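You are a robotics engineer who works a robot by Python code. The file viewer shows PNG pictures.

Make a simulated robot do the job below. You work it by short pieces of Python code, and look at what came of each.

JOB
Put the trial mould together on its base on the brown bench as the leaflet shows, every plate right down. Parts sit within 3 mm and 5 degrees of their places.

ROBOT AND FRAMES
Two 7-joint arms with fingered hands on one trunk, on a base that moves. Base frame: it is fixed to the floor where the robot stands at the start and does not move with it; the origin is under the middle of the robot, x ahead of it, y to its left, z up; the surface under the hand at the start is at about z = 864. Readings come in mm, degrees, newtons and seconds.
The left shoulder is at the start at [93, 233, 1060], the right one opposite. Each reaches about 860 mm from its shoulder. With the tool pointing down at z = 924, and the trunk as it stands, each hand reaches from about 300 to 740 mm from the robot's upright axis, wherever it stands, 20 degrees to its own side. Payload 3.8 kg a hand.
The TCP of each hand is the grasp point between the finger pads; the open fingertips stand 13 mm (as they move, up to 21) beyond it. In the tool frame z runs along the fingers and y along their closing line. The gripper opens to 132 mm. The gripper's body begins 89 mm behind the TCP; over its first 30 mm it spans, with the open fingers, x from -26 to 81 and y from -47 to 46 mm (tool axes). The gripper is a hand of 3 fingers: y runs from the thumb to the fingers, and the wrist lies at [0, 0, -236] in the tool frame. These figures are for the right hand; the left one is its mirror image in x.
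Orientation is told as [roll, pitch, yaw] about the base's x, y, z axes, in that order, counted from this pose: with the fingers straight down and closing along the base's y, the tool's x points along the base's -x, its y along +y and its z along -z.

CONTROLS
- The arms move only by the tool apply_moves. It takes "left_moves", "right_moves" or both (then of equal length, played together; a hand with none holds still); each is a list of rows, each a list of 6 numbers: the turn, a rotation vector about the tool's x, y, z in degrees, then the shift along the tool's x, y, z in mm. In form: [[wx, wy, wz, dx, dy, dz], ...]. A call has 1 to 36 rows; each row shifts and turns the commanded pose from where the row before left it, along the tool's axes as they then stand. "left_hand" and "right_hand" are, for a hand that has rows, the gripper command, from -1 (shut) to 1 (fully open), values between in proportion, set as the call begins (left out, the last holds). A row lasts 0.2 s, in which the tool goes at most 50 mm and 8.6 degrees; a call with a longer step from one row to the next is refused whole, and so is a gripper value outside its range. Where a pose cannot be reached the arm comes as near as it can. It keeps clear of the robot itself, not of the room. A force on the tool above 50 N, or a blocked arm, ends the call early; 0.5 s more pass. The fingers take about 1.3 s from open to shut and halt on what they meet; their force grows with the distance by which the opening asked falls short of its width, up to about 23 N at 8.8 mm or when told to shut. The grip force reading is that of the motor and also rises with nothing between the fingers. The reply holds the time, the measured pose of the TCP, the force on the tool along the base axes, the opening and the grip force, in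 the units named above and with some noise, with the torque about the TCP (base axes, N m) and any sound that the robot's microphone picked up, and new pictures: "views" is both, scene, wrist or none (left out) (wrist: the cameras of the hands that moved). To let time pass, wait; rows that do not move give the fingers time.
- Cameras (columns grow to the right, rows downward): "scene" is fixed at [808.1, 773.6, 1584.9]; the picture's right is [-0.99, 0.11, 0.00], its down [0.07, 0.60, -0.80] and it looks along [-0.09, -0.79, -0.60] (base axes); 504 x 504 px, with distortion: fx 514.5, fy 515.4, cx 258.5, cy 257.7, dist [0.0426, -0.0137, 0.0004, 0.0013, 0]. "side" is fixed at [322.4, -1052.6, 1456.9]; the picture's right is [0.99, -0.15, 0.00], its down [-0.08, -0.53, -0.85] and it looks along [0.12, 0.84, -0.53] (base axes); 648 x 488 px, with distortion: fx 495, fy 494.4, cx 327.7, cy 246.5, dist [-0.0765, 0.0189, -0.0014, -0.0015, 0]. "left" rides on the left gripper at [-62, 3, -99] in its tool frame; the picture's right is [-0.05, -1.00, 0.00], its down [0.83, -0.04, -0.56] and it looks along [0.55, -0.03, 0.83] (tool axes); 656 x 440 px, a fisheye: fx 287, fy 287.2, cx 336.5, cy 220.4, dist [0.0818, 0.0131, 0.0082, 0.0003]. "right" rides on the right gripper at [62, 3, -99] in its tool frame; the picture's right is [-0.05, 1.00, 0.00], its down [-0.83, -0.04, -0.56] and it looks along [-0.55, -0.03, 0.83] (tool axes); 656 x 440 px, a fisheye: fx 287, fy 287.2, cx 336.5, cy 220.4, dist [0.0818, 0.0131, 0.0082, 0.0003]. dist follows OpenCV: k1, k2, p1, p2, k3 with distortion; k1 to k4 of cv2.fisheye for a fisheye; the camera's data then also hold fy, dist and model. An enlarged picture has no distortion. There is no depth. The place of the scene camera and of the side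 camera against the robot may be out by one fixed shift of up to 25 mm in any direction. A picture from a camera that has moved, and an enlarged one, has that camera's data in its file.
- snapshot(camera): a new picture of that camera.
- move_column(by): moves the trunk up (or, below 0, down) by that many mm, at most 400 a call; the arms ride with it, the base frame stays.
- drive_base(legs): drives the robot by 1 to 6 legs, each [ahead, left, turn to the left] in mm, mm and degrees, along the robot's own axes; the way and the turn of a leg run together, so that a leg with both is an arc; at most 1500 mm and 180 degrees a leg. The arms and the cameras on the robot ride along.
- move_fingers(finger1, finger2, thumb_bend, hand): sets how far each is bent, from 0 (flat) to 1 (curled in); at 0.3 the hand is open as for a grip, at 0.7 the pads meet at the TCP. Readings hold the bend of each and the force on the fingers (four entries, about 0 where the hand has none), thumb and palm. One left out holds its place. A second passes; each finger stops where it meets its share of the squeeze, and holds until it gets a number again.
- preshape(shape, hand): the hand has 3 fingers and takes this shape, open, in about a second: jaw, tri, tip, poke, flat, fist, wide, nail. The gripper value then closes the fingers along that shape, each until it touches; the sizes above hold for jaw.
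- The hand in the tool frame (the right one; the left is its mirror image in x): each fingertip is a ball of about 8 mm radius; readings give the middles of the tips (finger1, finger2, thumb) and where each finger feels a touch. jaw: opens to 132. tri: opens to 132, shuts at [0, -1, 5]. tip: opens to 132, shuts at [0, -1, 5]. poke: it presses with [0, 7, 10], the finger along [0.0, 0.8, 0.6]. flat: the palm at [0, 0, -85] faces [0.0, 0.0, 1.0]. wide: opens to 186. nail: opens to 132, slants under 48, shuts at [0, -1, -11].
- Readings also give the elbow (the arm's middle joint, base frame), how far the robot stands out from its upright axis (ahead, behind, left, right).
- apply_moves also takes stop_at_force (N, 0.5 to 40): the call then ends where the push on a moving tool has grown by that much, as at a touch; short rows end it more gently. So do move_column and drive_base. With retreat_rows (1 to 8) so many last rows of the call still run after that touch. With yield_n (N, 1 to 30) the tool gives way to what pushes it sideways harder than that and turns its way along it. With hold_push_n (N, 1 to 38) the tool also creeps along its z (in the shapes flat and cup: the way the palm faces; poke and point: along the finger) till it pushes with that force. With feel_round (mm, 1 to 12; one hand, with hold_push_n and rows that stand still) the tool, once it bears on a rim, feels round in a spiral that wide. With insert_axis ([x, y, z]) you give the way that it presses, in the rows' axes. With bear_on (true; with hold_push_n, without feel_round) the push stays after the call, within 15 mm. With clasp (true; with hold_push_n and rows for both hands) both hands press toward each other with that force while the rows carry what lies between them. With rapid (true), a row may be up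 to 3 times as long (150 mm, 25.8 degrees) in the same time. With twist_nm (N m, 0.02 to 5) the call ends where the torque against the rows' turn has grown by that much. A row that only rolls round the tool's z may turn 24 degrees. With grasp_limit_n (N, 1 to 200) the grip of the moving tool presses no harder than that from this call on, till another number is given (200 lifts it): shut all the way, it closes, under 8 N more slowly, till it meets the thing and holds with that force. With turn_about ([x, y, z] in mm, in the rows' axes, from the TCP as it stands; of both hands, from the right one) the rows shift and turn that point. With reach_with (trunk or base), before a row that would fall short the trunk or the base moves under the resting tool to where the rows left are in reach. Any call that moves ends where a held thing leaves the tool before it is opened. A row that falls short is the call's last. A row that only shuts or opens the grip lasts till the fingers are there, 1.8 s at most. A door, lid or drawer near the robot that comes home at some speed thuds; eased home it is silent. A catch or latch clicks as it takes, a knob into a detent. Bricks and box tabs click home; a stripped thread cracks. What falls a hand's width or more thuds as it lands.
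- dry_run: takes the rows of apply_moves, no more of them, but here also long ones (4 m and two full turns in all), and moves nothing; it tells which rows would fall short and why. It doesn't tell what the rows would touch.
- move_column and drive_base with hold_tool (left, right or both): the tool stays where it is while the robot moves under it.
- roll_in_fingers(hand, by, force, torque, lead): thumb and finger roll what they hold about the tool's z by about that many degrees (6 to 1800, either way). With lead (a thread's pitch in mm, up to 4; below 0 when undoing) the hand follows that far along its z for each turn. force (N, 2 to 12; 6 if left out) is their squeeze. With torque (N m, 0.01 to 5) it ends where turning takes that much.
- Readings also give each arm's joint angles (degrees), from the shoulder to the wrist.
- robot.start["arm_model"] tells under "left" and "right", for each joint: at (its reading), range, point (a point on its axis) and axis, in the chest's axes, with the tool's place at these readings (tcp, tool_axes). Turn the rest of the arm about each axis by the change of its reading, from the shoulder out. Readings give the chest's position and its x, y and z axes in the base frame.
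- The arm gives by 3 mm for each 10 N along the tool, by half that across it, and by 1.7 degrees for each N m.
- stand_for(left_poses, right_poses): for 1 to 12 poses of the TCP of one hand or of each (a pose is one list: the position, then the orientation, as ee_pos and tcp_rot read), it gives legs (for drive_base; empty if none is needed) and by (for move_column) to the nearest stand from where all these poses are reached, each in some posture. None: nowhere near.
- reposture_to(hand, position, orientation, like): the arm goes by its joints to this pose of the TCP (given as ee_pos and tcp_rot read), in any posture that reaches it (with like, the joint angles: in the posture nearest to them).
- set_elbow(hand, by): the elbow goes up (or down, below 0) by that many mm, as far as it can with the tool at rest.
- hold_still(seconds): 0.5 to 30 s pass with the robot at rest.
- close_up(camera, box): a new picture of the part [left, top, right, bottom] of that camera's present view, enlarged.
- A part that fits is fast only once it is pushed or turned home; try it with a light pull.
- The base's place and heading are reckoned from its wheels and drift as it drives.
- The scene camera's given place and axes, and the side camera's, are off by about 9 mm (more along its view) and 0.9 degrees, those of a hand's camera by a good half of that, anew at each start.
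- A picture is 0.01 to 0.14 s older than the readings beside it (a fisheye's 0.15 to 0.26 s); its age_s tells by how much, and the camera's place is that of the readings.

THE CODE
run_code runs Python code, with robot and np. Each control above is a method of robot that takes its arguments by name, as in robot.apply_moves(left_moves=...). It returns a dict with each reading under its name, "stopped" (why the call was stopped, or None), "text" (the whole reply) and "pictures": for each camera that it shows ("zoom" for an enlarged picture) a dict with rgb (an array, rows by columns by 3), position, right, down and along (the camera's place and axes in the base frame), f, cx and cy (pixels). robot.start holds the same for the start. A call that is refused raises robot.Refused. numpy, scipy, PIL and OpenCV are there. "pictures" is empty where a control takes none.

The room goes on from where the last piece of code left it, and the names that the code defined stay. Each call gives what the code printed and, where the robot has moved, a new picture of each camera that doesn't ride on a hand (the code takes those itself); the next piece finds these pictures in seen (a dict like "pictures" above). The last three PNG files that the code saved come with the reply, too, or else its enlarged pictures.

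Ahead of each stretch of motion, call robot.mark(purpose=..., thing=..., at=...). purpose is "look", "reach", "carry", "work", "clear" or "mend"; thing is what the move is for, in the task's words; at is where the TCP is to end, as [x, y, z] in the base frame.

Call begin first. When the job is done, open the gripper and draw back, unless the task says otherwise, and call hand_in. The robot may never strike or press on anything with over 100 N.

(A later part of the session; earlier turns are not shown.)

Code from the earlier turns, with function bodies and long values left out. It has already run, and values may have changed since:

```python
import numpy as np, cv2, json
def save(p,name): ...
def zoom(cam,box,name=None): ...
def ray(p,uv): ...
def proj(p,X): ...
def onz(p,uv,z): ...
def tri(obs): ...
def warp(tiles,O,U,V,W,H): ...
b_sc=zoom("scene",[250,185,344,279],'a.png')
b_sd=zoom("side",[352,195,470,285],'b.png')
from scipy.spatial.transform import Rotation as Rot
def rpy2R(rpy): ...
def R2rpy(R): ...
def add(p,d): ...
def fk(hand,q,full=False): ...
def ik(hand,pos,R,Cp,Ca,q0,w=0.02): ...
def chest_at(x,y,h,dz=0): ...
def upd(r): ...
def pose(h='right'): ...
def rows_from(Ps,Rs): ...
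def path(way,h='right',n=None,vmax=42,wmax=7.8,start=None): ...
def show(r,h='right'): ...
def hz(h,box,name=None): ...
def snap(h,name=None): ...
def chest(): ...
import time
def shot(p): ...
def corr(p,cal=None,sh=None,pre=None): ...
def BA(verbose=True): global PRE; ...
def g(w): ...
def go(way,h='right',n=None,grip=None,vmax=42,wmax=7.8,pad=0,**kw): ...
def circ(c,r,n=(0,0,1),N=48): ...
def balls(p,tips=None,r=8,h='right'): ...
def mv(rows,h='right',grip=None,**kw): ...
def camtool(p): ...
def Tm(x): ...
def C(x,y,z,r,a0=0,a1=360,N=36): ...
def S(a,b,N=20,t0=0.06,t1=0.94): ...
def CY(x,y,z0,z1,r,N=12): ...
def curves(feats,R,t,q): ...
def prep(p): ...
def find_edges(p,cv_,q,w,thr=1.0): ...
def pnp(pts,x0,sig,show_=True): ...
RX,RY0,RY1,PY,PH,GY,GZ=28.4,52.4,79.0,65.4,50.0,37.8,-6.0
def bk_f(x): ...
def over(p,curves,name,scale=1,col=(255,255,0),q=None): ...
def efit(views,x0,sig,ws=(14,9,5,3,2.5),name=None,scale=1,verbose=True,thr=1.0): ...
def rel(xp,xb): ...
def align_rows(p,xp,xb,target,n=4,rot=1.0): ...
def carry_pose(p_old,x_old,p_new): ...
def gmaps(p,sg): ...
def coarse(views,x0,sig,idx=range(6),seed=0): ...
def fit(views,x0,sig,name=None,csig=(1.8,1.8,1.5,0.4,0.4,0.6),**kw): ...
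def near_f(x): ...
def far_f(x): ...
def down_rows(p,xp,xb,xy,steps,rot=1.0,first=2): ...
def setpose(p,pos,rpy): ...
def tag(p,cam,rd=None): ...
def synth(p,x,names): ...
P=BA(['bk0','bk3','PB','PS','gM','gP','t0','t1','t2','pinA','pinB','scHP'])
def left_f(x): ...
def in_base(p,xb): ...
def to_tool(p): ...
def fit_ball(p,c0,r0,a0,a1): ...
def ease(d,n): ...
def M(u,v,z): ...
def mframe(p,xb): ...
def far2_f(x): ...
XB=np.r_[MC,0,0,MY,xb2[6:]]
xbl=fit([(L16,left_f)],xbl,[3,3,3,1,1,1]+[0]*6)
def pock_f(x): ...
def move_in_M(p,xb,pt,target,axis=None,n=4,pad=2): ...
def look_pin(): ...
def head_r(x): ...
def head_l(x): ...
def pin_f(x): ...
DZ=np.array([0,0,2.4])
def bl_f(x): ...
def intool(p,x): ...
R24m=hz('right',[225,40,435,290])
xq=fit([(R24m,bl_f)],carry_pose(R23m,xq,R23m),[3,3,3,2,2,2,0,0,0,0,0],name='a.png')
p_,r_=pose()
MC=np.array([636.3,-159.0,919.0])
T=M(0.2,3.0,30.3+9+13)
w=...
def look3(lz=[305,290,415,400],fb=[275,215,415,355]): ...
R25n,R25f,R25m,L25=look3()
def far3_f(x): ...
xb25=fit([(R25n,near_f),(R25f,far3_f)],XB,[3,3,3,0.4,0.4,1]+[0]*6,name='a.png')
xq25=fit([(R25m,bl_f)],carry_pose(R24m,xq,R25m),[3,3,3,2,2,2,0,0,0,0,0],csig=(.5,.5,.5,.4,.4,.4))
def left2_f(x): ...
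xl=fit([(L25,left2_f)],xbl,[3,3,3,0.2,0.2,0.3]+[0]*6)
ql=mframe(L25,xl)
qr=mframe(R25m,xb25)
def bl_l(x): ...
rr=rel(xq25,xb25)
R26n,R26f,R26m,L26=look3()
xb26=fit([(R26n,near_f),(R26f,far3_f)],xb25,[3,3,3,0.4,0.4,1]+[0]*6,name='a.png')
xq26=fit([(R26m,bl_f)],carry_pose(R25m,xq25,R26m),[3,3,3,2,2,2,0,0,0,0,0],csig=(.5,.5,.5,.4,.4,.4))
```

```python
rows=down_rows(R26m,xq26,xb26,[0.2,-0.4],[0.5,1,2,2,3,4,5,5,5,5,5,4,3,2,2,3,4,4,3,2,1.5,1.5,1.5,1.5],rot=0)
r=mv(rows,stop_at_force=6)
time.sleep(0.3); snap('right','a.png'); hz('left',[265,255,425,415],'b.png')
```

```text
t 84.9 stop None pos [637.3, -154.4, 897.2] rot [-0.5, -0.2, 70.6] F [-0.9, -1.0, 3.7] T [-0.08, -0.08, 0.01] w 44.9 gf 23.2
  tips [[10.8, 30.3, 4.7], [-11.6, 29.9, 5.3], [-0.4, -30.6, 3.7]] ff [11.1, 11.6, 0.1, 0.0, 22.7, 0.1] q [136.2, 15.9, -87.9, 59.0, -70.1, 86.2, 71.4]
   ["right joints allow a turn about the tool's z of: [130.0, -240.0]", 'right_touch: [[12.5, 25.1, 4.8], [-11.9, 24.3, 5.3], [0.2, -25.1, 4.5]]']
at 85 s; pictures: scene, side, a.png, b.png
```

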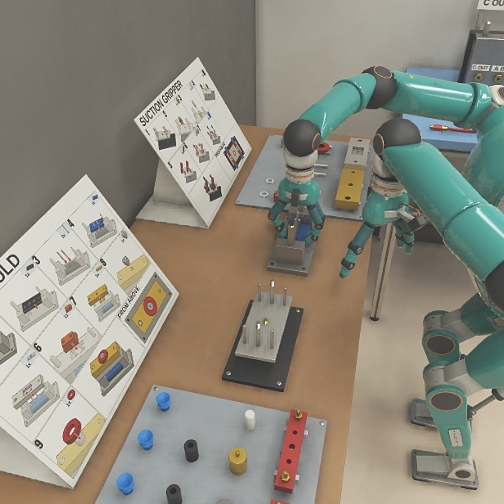

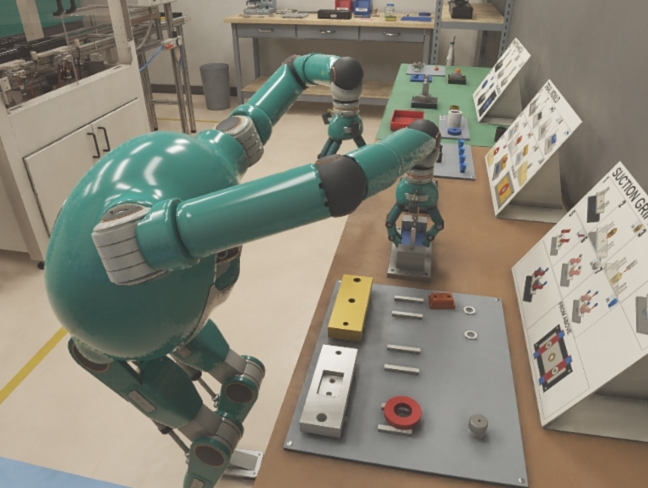

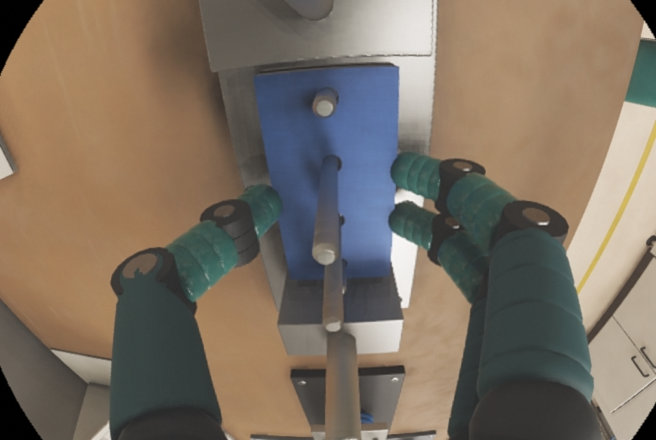

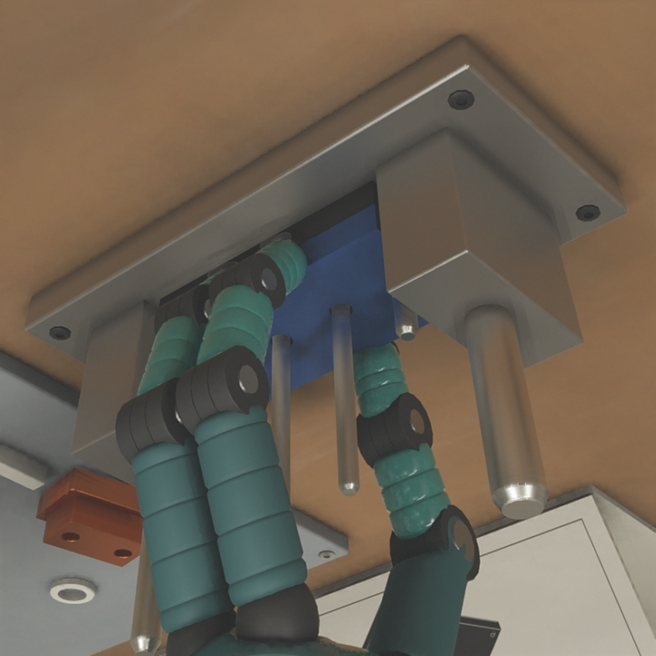

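```python
robot.mark(purpose="clear",thing="blue plate",at=[637.,-154.,990.])
r=mv([[0]*6]*3,grip=g(74))
p_,r_=pose()
r=go([[p_[0],p_[1],990,0,0,70.6]],vmax=28,pad=1)
R27n=hz('right',[255,0,410,155]); R27f=hz('right',[260,140,420,300]); R27m=hz('right',[265,45,405,215]); L27=hz('left',[265,255,425,415])
xb27=fit([(R27n,near_f),(R27f,far_f)],XB,[3,3,3,1,1,1]+[0]*6); xl=fit([(L27,left2_f)],xbl,[3,3,3,0.2,0.2,0.3]+[0]*6)
qr=mframe(R27m,xb27); ql=mframe(L27,xl)
W,L=24.74,47.77
x=fit([(qr,lambda x:([S((W,-L,0),(W,30,0)),S((-W,-L,0),(-W,30,0)),S((W,-L,0),(-W,-L,0))],x[:6])),(ql,lambda x:([S((-W,-L,0),(-W,25,0)),S((W,-L,0),(W,-28,0)),S((-W,-L,0),(W,-L,0)),S((-W,-L,-10),(-W,25,-10))],x[:6]))],[0,0,-23,0,0,90],[2,2,2,0.3,0.3,1],name='a.png',csig=(.6,.6,.8,.1,.1,.3))
tipf=lambda x:([C(0,0,0,1.85)],x[:6])
PT=[fit([(qr,tipf),(ql,lambda x:([CY(0,0,-45,-3,2.95,20),C(0,0,0,1.85,220,400,10)],x[:6]))],[0.2,v0,30.3,0,0,90],[1,1,1,0.5,0.5,0],csig=(.6,.6,.5,.01,.01,.01),name=nm) for v0,nm in((-13.2,'b.png'),(12.5,None))]
```

```text
t 87.5 stop None pos [637.2, -154.4, 897.7] rot [-0.1, -0.1, 70.7] F [-0.4, -0.7, 0.3] T [-0.02, 0.01, -0.02] w 72.0 gf 0.1
  tips [[11.8, 43.9, 5.1], [-11.5, 44.4, 4.2], [0.5, -46.1, 3.8]] ff [0.1, 0.0, 0.1, 0.1, 0.0, 0.1] q [136.3, 15.8, -87.8, 58.8, -69.9, 86.4, 71.3]
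   ["right joints allow a turn about the tool's z of: [130.0, -240.0]"]
t 89.4 stop None pos [637.3, -155.9, 988.4] rot [-0.1, -0.1, 70.7] F [0.1, -0.9, -0.4] T [0.01, 0.02, 0.01] w 72.0 gf 0.0
  tips [[11.8, 43.9, 5.1], [-11.5, 44.4, 4.2], [0.5, -46.1, 3.8]] ff [0.0, 0.0, 0.0, 0.1, 0.0, 0.0] q [143.5, 15.0, -84.1, 49.8, -66.2, 95.8, 66.8]
   ["right joints allow a turn about the tool's z of: [110.0, -240.0]"]
fit [ 636.11 -159.01  920.51   -0.1    -0.11   70.86    4.43    2.44    6.91    4.87    3.24    3.08] 
 sd [0.02 0.03 0.06 0.04 0.03 0.01 0.   0.   0.   0.   0.   0.  ] n 169 med 0.25
fit [ 635.33 -157.1   917.13    0.27    0.36   70.85    4.43    2.44    6.91    4.87    3.24    3.08] 
 sd [0.12 0.18 0.13 0.04 0.11 0.06 0.   0.   0.   0.   0.   0.  ] n 176 med 0.38
fit [ -0.62   0.39 -23.69  -0.01  -0.11  90.01] 
 sd [0.04 0.04 0.11 0.16 0.17 0.08] n 86 med 0.25
fit [  0.35 -13.34  30.24   0.05  -0.02  90.  ] 
 sd [0.05 0.05 0.1  0.36 0.38 0.  ] n 61 med 0.13
fit [ 0.1  12.85 28.58 -0.13  0.16 90.  ] 
 sd [0.06 0.07 0.11 0.34 0.4  0.  ] n 58 med 0.32
at 89 s; pictures: scene, side, a.png, b.png
```

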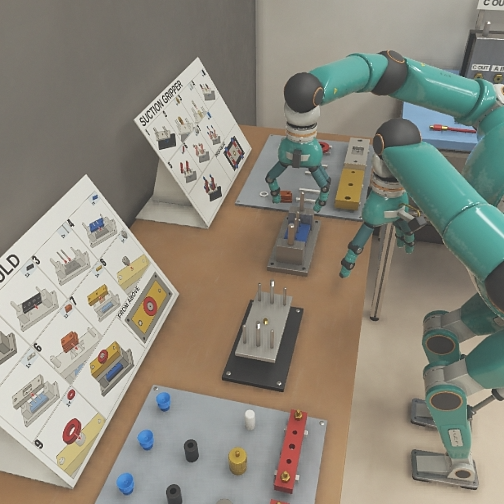

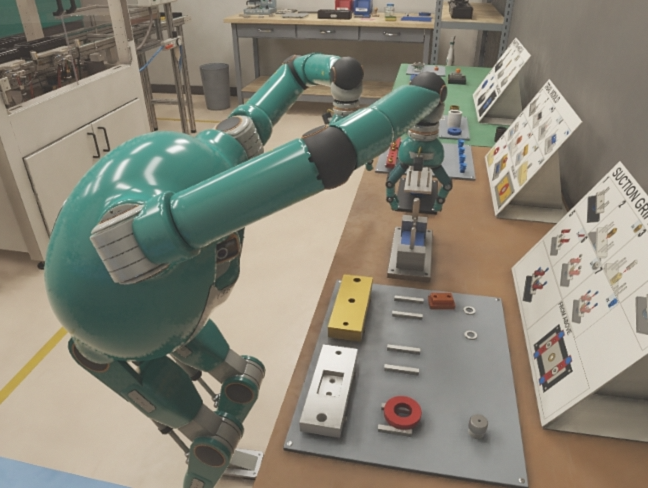

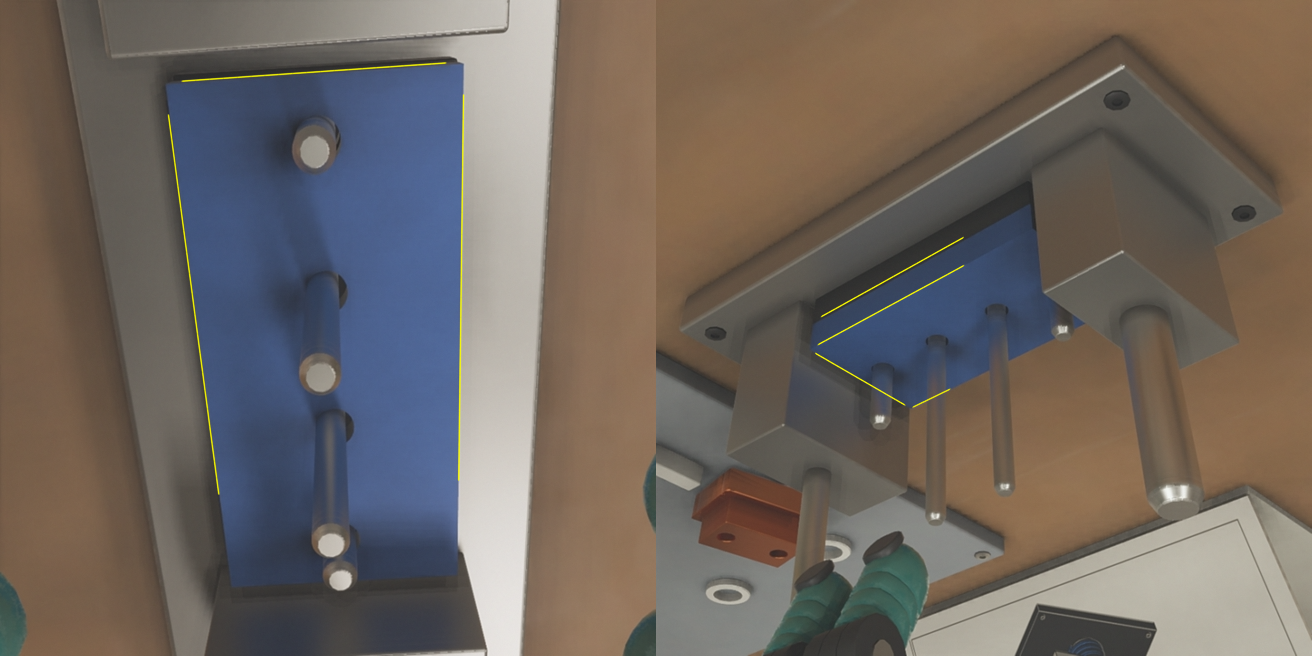

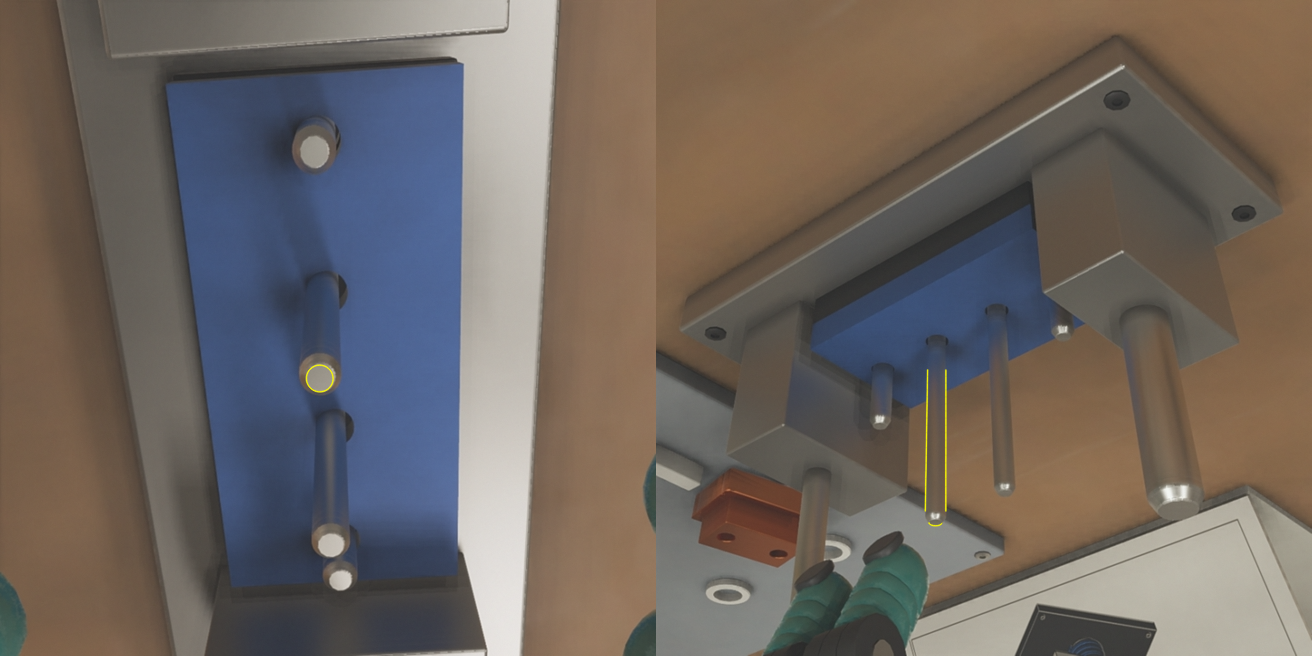

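```python
sC=(P['sB']+P['sS'])/2+DZ; d_=P['sB']-P['sS']; sY=np.degrees(np.arctan2(d_[1],d_[0]))%360; print(sC,sY,np.linalg.norm(d_))
robot.mark(purpose="reach",thing="silver plate",at=[float(sC[0]),float(sC[1]),893.])
w=[[540,-340,995,0,0,150],[420,-510,970,0,0,232],[sC[0],sC[1],935,0,0,sY]]
rows=path(w,wmax=8.2); print(len(rows))
r=go(w,wmax=8.2,pad=2)
R28=snap('right','a.png'); R28n=hz('right',[235,0,425,170],'b.png'); R28f=hz('right',[255,140,415,300],'c.png')
```

```text
[ 399.13 -541.11  896.37] 250.72905418803205 131.99980517131178
25
t 94.8 stop None pos [399.2, -540.9, 932.9] rot [0.0, 0.2, -109.4] F [-0.4, 0.0, 0.7] T [0.01, -0.04, -0.02] w 72.0 gf 0.0
  tips [[11.8, 43.9, 5.1], [-11.5, 44.4, 4.2], [0.5, -46.1, 3.8]] ff [0.0, 0.0, 0.0, 0.0, 0.1, 0.1] q [106.7, 97.4, -59.0, 124.1, -70.9, 95.0, -124.2]
   ["right joints allow a turn about the tool's z of: [290.0, -50.0]"]
at 95 s; pictures: scene, side, a.png, b.png, c.png
```

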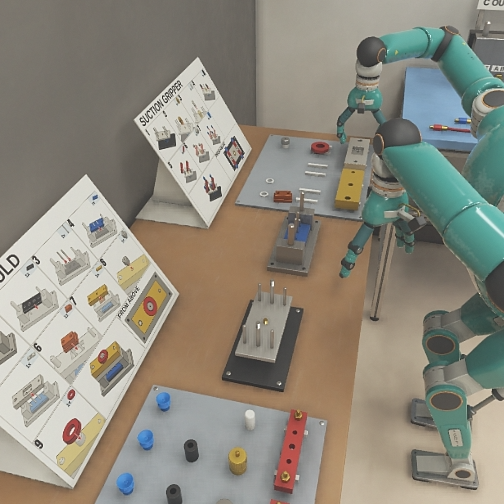

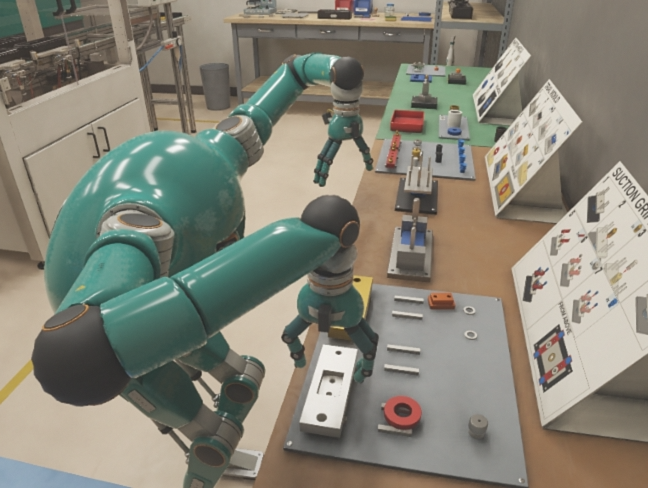

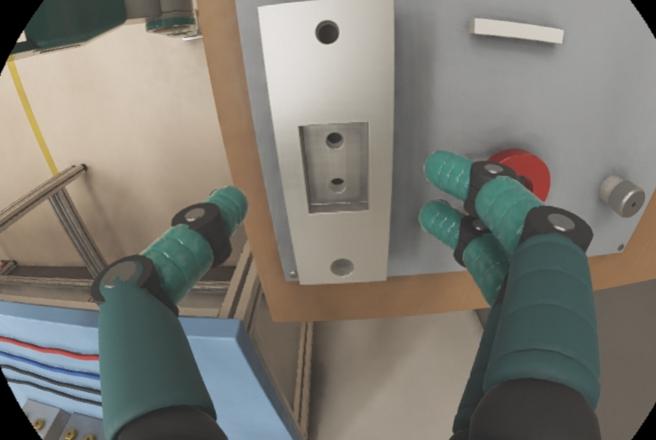

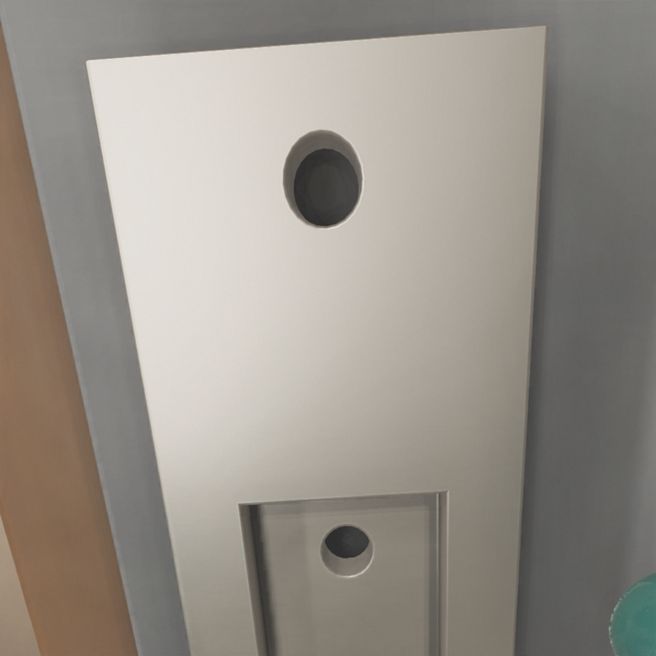

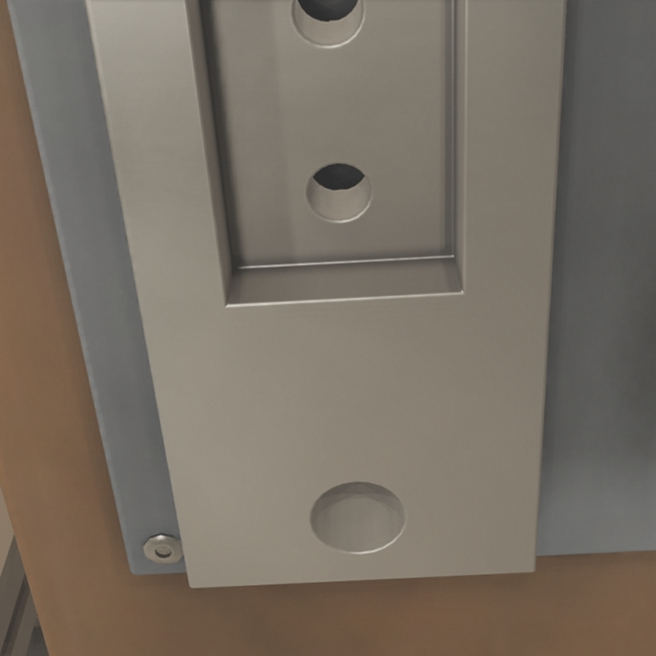

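```python
# x[6:]: W,L,r small,r big,pocket half width,half length,depth,r pin hole
def sv_n(x):
    W,L,rs,rb,pw,pl,pd,rp=x[6:14]
    return [C(0,-PY,0,rs),S((W,-L,0),(-W,-L,0)),S((W,-L,0),(W,-14,0)),S((-W,-L,0),(-W,-24,0)),S((pw,-pl,0),(-pw,-pl,0)),C(0,-12.92,-pd,rp)],x[:6]
def sv_f(x):
    W,L,rs,rb,pw,pl,pd,rp=x[6:14]
    return [C(0,PY,0,rb),S((W,L,0),(-W,L,0)),S((W,L,0),(W,16,0)),S((-W,L,0),(-W,26,0)),S((pw,pl,0),(-pw,pl,0)),S((pw,pl,0),(pw,-10,0)),S((-pw,pl,0),(-pw,-10,0)),C(0,12.92,-pd,rp)],x[:6]
x0=pnp([(R28n,(323,179),(0,-PY,0)),(R28n,(87,61),(28.4,-79.5,0)),(R28n,(546,26),(-28.4,-79.5,0)),(R28f,(358,517),(0,PY,0)),(R28f,(189,588),(28.4,79.5,0)),(R28f,(535,571),(-28.4,79.5,0))],np.r_[sC,0,0,sY],[4,4,4,1,1,2])
qq=mframe(R28f,x0); print(onz(qq,[(226,305),(463,292)],0)); qq=mframe(R28n,x0); print(onz(qq,[(238,503),(449,491)],0), onz(qq,[(347,551)],-8))
xs=efit([(R28n,sv_n),(R28f,sv_f)],np.r_[x0,28.4,79.5,5.4,7.8,16,24.5,8,4.2],[3,3,3,2,2,2,1,1,1,1,2,2,3,1],name='a.png')
print(intool(R28n,xs))
```

```text
pnp [ 399.56 -542.48  897.26    0.3    -0.19  250.74] res [4.7 1.  0.8 0.4 3.1 2. ]
[[ 16.64  24.52   0.  ]
 [-16.56  24.51   0.  ]]
[[ 16.86 -24.86   0.  ]
 [-16.95 -24.69   0.  ]] [[ -0.   -13.55  -8.  ]]
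fit [ 399.57 -542.05  897.61    0.55   -0.03  250.74   28.56   79.14    5.23    7.48   15.75   24.46    9.17    4.56] 
 sd [0.02 0.03 0.08 0.05 0.14 0.02 0.03 0.04 0.03 0.04 0.03 0.03 0.11 0.03] n 250 med 0.15
[-1.08  0.73 35.29  0.03 -0.75 -0.14]
at 95 s; pictures: a.png
```

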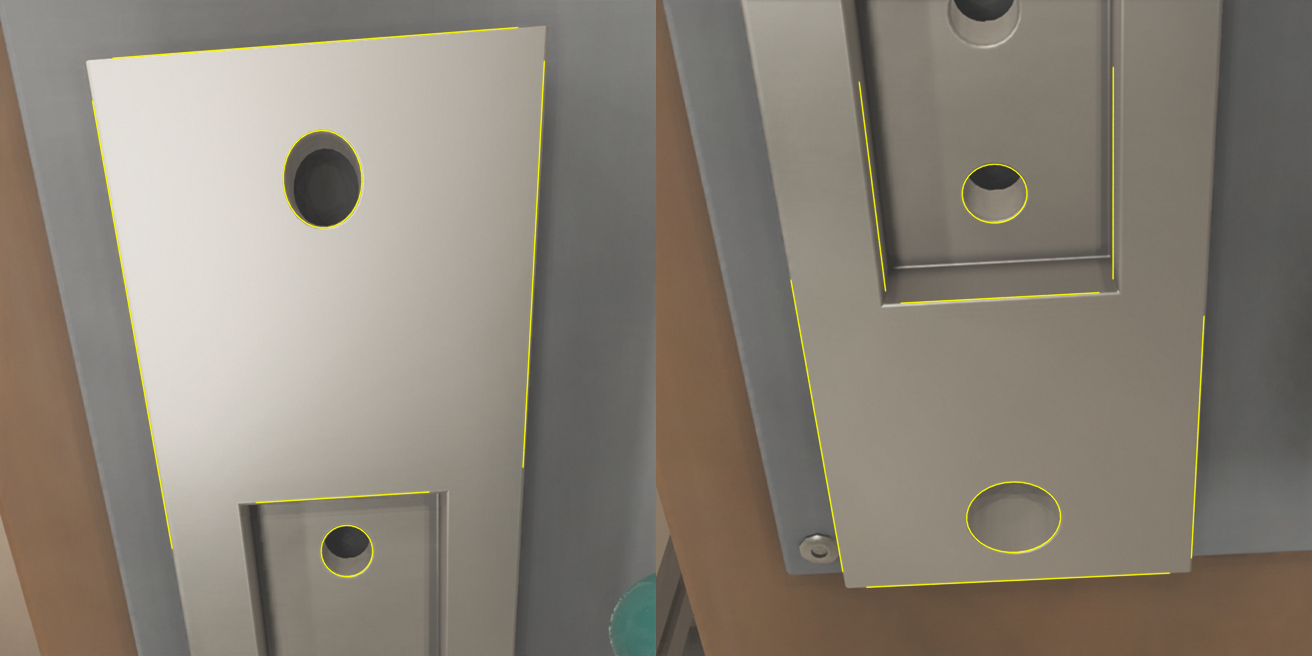

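```python
r=mv(ease([0,0,0,-1.1,1.2,38.8],5)+[[0]*6])
r=mv([[0]*6]*4,grip=-1)
R29n=hz('right',[205,0,445,170]); R29f=hz('right',[255,170,425,340])
xs=fit([(R29n,sv_n),(R29f,sv_f)],xs,[3,3,3,2,2,2]+[0]*8,name='a.png'); print(intool(R29n,xs))
```

```text
t 96.3 stop None pos [398.9, -542.4, 896.2] rot [0.0, 0.2, -109.4] F [-0.3, 0.9, -0.1] T [-0.04, 0.01, 0.02] w 72.0 gf 0.1
  tips [[11.8, 43.9, 5.1], [-11.5, 44.4, 4.2], [0.5, -46.1, 3.8]] ff [0.0, 0.0, 0.1, 0.0, 0.0, 0.0] q [101.8, 97.6, -60.8, 125.9, -75.3, 89.8, -124.5]
   ["right joints allow a turn about the tool's z of: [290.0, -40.0]"]
t 97.9 stop None pos [398.6, -542.3, 895.8] rot [0.1, 0.1, -109.4] F [-0.8, 0.1, -0.1] T [-0.01, -0.03, 0.0] w 52.3 gf 23.1
  tips [[12.5, 34.5, 5.4], [-11.7, 33.7, 5.0], [-0.5, -35.6, 3.9]] ff [10.6, 10.6, 0.1, 0.0, 22.4, 0.0] q [101.7, 97.6, -60.9, 126.0, -75.4, 89.7, -124.4]
   ["right joints allow a turn about the tool's z of: [290.0, -40.0]", 'right_touch: [[11.0, 29.2, 5.2], [-11.5, 28.3, 5.3], [0.4, -28.9, 4.4]]']
fit [ 398.83 -540.59  898.73    0.54    0.05  250.83   28.56   79.14    5.23    7.48   15.75   24.46    9.17    4.56] 
 sd [0.02 0.02 0.03 0.03 0.11 0.02 0.   0.   0.   0.   0.   0.   0.   0.  ] n 225 med 0.2
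[ 1.69 -0.34 -2.93  0.05 -0.64 -0.23]
at 98 s; pictures: scene, side, a.png
```

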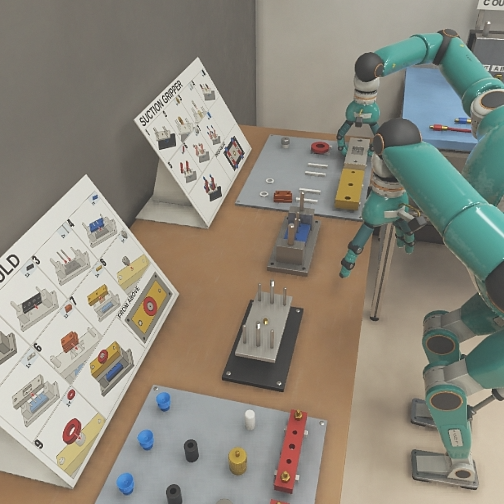

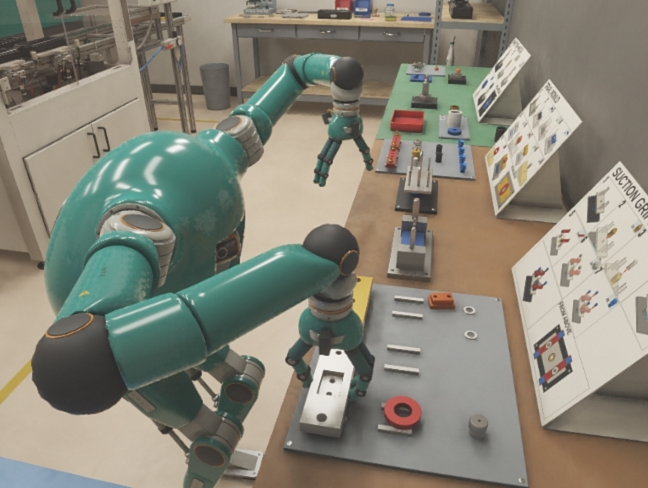

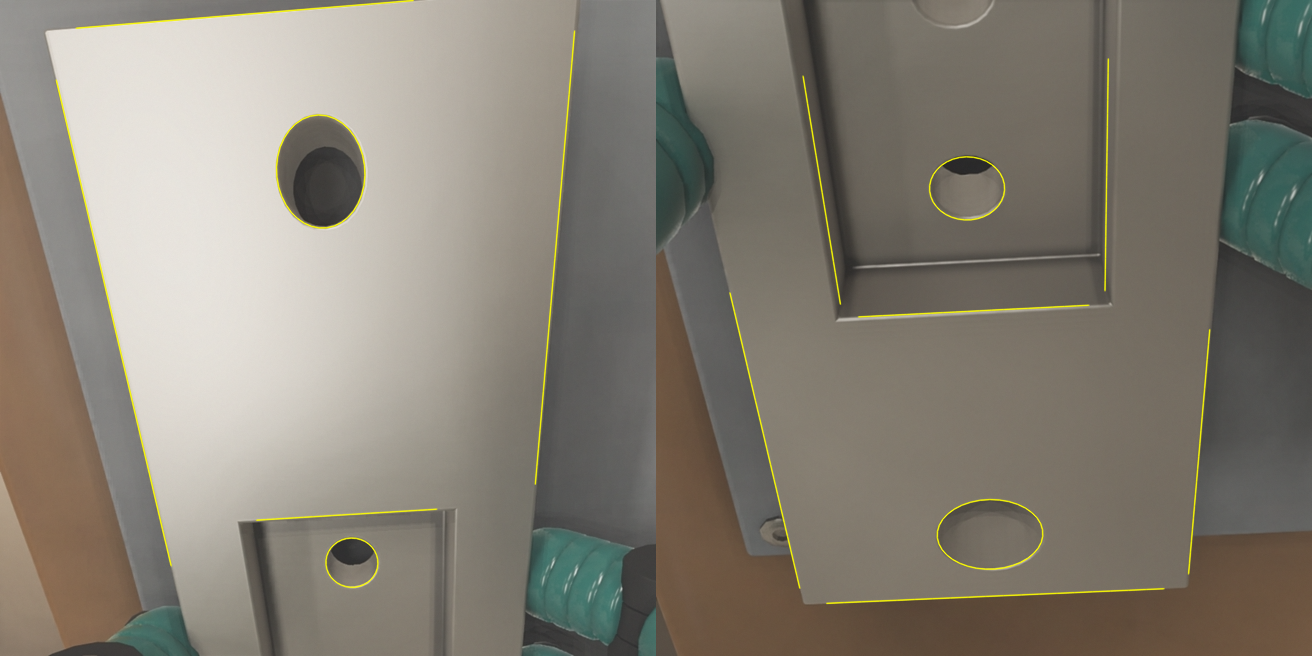

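```python
T=M(-0.3,1.7,50+8+17)
robot.mark(purpose="carry",thing="silver plate",at=[float(T[0]),float(T[1]),936.])
r=mv([[0,0,0,0,0,-x] for x in (3,7,11,14,12,6)])
ok=r['stopped'] is None and r['right_gripper_width']>50 and all(isinstance(t,list) for t in r['right_touch'])
print(ok,r['right_touch'])
if ok and r['right_contact_force'][2]>-8:
    p_,r_=pose()
    w=[[415,-515,990,0,0,236-360],[530,-360,1020,0,0,150-360],[*M(-4,-25,102),0,0,76-360],[*M(-0.3,1,90),0,0,70.7-360],[*T,0,0,70.7-360]]
    r=go(w,vmax=32,wmax=7.5,pad=3)
    snap('right','a.png'); hz('left',[260,280,420,440],'b.png'); zoom('scene',[258,170,342,254],'c.png')
```

```text
t 99.4 stop None pos [398.4, -542.4, 948.0] rot [0.1, 0.2, -109.4] F [0.1, -0.7, -4.5] T [0.01, 0.02, -0.01] w 52.3 gf 22.8
  tips [[12.5, 34.5, 5.4], [-11.7, 33.7, 5.0], [-0.5, -35.6, 3.9]] ff [11.0, 10.9, 0.1, 0.0, 21.9, 0.1] q [109.5, 97.6, -59.5, 122.8, -69.3, 96.9, -124.7]
   ["right joints allow a turn about the tool's z of: [290.0, -50.0]", 'right_touch: [[11.8, 28.8, 5.0], [-11.6, 28.7, 4.8], [0.2, -29.1, 4.1]]']
True [[11.8, 28.8, 5.0], [-11.6, 28.7, 4.8], [0.2, -29.1, 4.1]]
t 105.7 stop None pos [637.4, -157.3, 990.7] rot [-0.2, 0.3, 70.8] F [-0.2, -0.1, -4.6] T [0.02, -0.02, -0.02] w 52.3 gf 22.4
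  tips [[12.5, 34.5, 5.4], [-11.7, 33.7, 5.0], [-0.5, -35.6, 3.9]] ff [10.9, 11.0, 0.1, 0.0, 21.8, 0.0] q [143.9, 15.1, -84.4, 49.6, -66.0, 96.2, 66.4]
   ["right joints allow a turn about the tool's z of: [110.0, -240.0]", 'right_touch: [[12.3, 29.7, 5.1], [-12.1, 28.6, 5.3], [0.3, -30.0, 4.3]]']
at 106 s; pictures: scene, side, a.png, b.png, c.png
```

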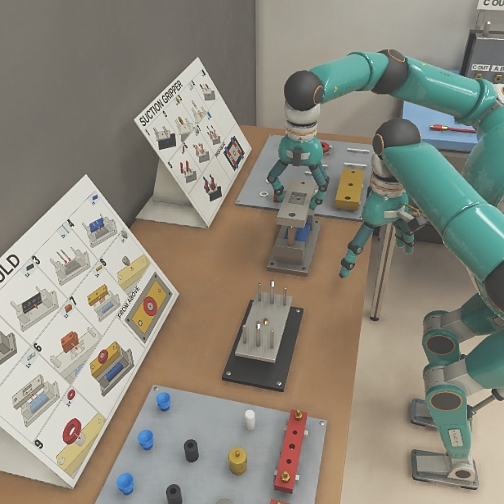

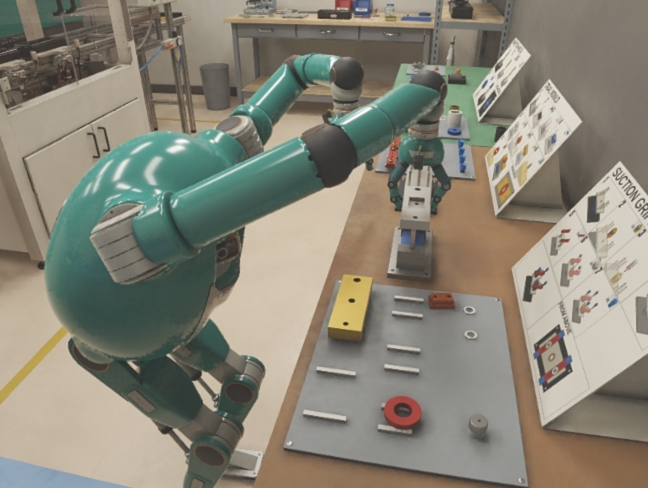

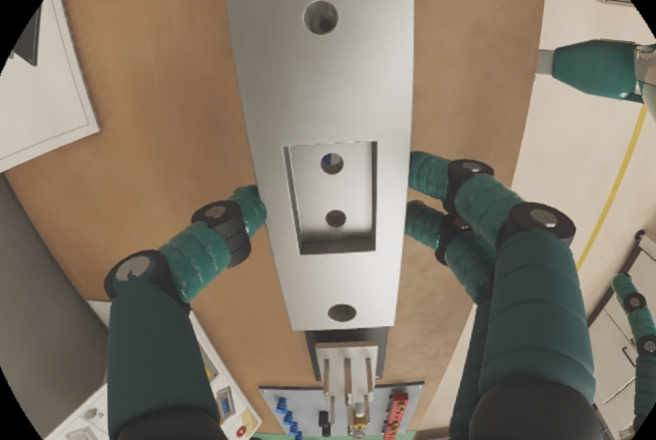

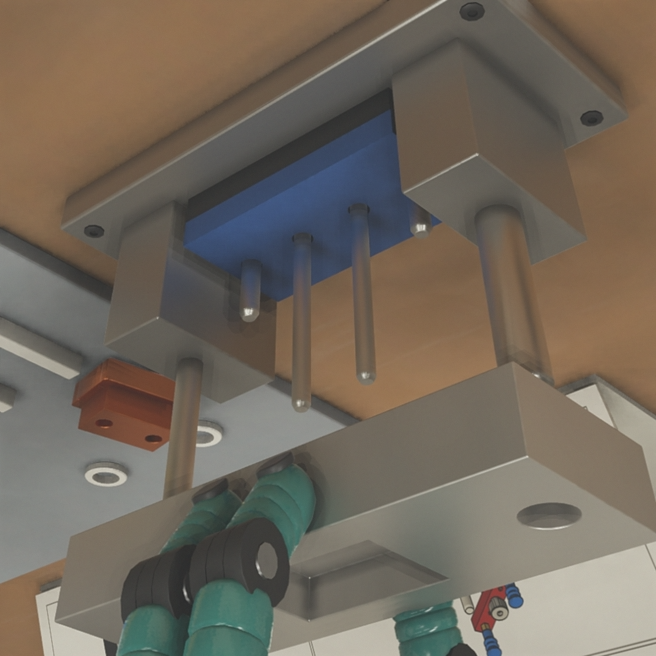

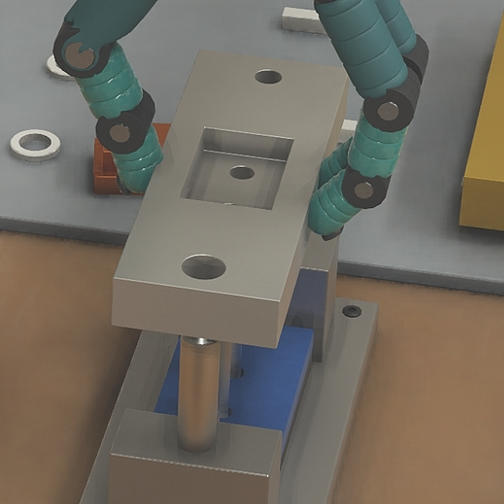

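```python
def riser(y0,y1,sides):
    F=[S((RX,y0,0),(-RX,y0,0)),S((RX,y1,0),(-RX,y1,0)),S((RX,y0,0),(RX,y1,0)),S((-RX,y0,0),(-RX,y1,0))]
    return F+[S((a*RX,b,0),(a*RX,b,-43)) for a,b in sides]
def sc_base(x):
    rs,fs,rb,fb,c1_,c2_=x[6:12]
    return riser(RY0,RY1,[(1,RY1),(-1,RY0)])+riser(-RY1,-RY0,[(1,-RY0),(-1,-RY1)])+[C(0,PY,PH,fb),C(0,-PY,PH,fs),CY(0,PY,3,PH-3,rb),CY(0,-PY,3,PH-3,rs)],x[:6]
def sd_base(x):
    rs,fs,rb,fb,c1_,c2_=x[6:12]
    return riser(RY0,RY1,[(1,RY0),(-1,RY0)])+riser(-RY1,-RY0,[(1,-RY1),(-1,-RY1)])+[C(0,PY,PH,fb),C(0,-PY,PH,fs),CY(0,PY,3,PH-3,rb),CY(0,-PY,3,PH-3,rs)],x[:6]
x0=np.r_[636.5,-158.8,916.3,0,0,70.65,XB[6:]]
xsc=fit([(b_sc,sc_base)],x0,[1.5,1.5,1.5,0.15,0.15,0.2]+[0]*6,csig=(1,1,1,.1,.1,.2)); xsd=fit([(b_sd,sd_base)],x0,[1.5,1.5,1.5,0.15,0.15,0.2]+[0]*6,csig=(1,1,1,.1,.1,.2))
def left3_f(x):
    rs,fs,rb,fb,c1_,c2_=x[6:12]
    return [CY(0,PY,3,36,rb),CY(0,-PY,3,38,rs),S((-RX,RY1,0),(RX,RY1,0)),S((-RX,RY1,0),(-RX,RY0,0)),S((-RX,RY0,0),(-RX,RY0,-40)),S((RX,RY1,0),(RX,RY1,-40)),S((RX,RY1,0),(RX,RY0+8,0)),S((-RX,-RY0,0),(-RX,-RY1,0)),S((-RX,-RY1,0),(-RX,-RY1,-40)),S((-RX,-RY0,0),(RX,-RY0,0)),S((RX,-RY0,0),(RX,-RY0,-20))],x[:6]
def big_l(x):
    W,L,rs,rb=x[6:10]; H=x[-1]
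    return [C(0,PY,0,rb),S((-W,L,0),(W,L,0)),S((-W,L,0),(-W,30,0)),S((-W,L,-H),(W,L,-H)),S((-W,L,-H),(-W,24,-H)),S((-W,L,0),(-W,L,-H),8),S((-W,-L,0),(-W,-L,-H),8),S((-W,-L,-H),(-W,-35,-H)),S((-W,-L,0),(-W,-55,0),8),S((W,L,0),(W,30,0))],x[:6]
def big_sc(x):
    W,L,rs,rb=x[6:10]; H=x[-1]
    return [C(0,PY,0,rb),C(0,-PY,0,rs),S((-W,L,0),(W,L,0)),S((-W,L,-H),(W,L,-H)),S((W,L,0),(W,18,0)),S((W,-L,0),(W,-20,0)),S((W,-L,0),(-W,-L,0)),S((W,L,0),(W,L,-H),8),S((-W,L,-H),(-W,25,-H))],x[:6]
def big_sd(x):
    W,L,rs,rb=x[6:10]; H=x[-1]
    return [C(0,-PY,0,rs),S((-W,-L,0),(W,-L,0)),S((-W,-L,-H),(W,-L,-H)),S((W,-L,0),(W,-20,0)),S((-W,-L,0),(-W,-25,0)),S((W,-L,0),(W,-L,-H),8),S((-W,-L,0),(-W,-L,-H),8),S((W,25,0),(W,60,0)),S((-W,25,0),(-W,60,0))],x[:6]
def look_big(xdim,z0,fn_n,fn_f,xin,pin,name='a.png',Hsig=0):
    l_=hz('left',[260,275,430,445-5]); c_=tag(zoom('scene',[258,170,342,254]),'scene'); s_=tag(zoom('side',[360,175,468,256]),'side')
    n_=hz('right',[205,0,445,170]); f_=hz('right',[255,170,425,340]); h_=hz('right',[285,0,355,60])
    xl=fit([(l_,left3_f)],xbl,[3,3,3,0.2,0.2,0.3]+[0]*6,verbose=False)
    x=fit([(mframe(l_,xl),big_l),(mframe(c_,xsc),big_sc),(mframe(s_,xsd),big_sd)],np.r_[0,0,z0,0,0,90,xdim],[3,3,3,2,2,2]+[0]*(len(xdim)-1)+[Hsig],name=name,csig=(1.8,1.8,1.8,.6,.6,.6))
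    xr=fit([(n_,fn_n),(f_,fn_f)],carry_pose(pin,xin,n_),[3,3,3,2,2,2]+[0]*(len(xin)-6),verbose=False,csig=(.5,.5,.5,.4,.4,.3)); print('in tool',intool(n_,xr))
    # base pose in the right camera's world, from the plate's pose in both
    Rm,tm=Tm(x); Rr,tr_=Tm(xr); Rb=Rr@Rm.T; tb=tr_-Rb@tm; e=Rot.from_matrix(Rb).as_euler('xyz',degrees=True); xb=np.r_[tb,e[0],e[1],e[2]+90,XB[6:]]
    print('base via plate',xb[:6]); 
    over(h_,curves([C(0,-PY,PH,2.44),C(0,-PY,PH-3.24,4.43)],*Tm(xb),corr(h_)),'b.png')
    return n_,h_,xr,xb,x
R30n,R30h,xs30,xb30,xm=look_big(np.r_[xs[6:],20],76,sv_n,sv_f,xs,R29n,Hsig=2)
```

```text
fit [ 637.58 -153.29  920.07   -0.09    0.05   70.74    4.43    2.44    6.91    4.87    3.24    3.08] 
 sd [0.16 0.83 0.57 0.06 0.08 0.04 0.   0.   0.   0.   0.   0.  ] n 236 med 0.42
fit [ 635.88 -160.67  917.65    0.18    0.16   70.72    4.43    2.44    6.91    4.87    3.24    3.08] 
 sd [0.29 0.84 0.48 0.05 0.07 0.03 0.   0.   0.   0.   0.   0.  ] n 238 med 0.47
fit [ 0.16 -0.56 74.02  0.38 -1.13 90.22 28.56 79.14  5.23  7.48 15.75 24.46  9.17  4.56 19.39] 
 sd [0.03 0.05 0.03 0.02 0.06 0.03 0.   0.   0.   0.   0.   0.   0.   0.   0.05] n 425 med 0.36
in tool [ 1.76 -0.03 -2.56  0.48 -1.05 -0.27]
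base via plate [ 636.49 -157.74  919.25    0.37    0.44   70.85]
at 106 s; pictures: b.png
```

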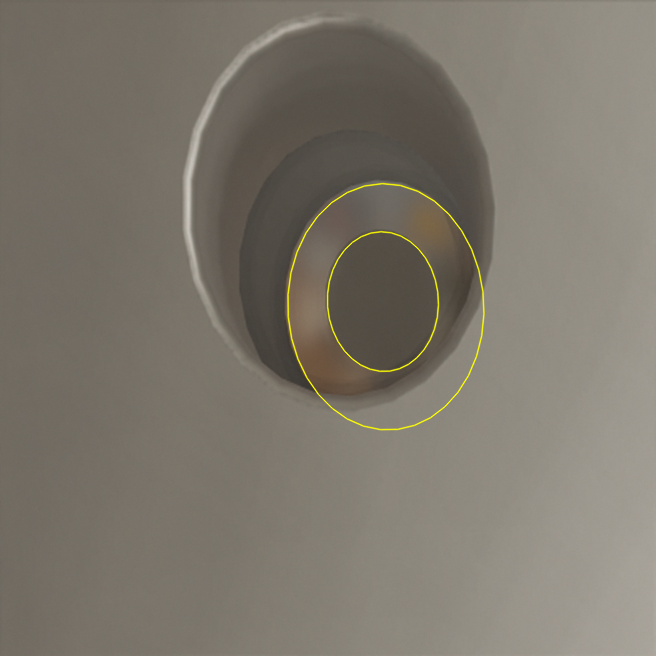

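```python
rows=down_rows(R30n,xs30,xb30,[0,0],[0.5,1,1.5,2,2,3,4,5,4,3,2,2,3,4,5,5,4,2,1.5,1.5,1.5,1.5],rot=1,first=3)
r=mv(rows,stop_at_force=10)
time.sleep(0.3); snap('right','a.png'); hz('left',[265,255,425,415],'b.png')
```

```text
t 110.4 stop None pos [635.7, -157.2, 936.4] rot [0.7, 0.4, 70.4] F [0.9, -3.8, 2.9] T [-0.01, -0.08, 0.01] w 52.3 gf 23.1
  tips [[12.5, 34.5, 5.4], [-11.7, 33.7, 5.0], [-0.5, -35.6, 3.9]] ff [10.9, 10.8, 0.0, 0.0, 23.6, 0.1] q [139.2, 15.3, -86.0, 54.4, -67.8, 91.3, 69.1]
   ["right joints allow a turn about the tool's z of: [110.0, -240.0]", 'right_touch: [[10.1, 28.1, 5.1], [-12.6, 28.9, 4.6], [-0.1, -28.7, 3.4]]']
at 110 s; pictures: scene, side, a.png, b.png
```

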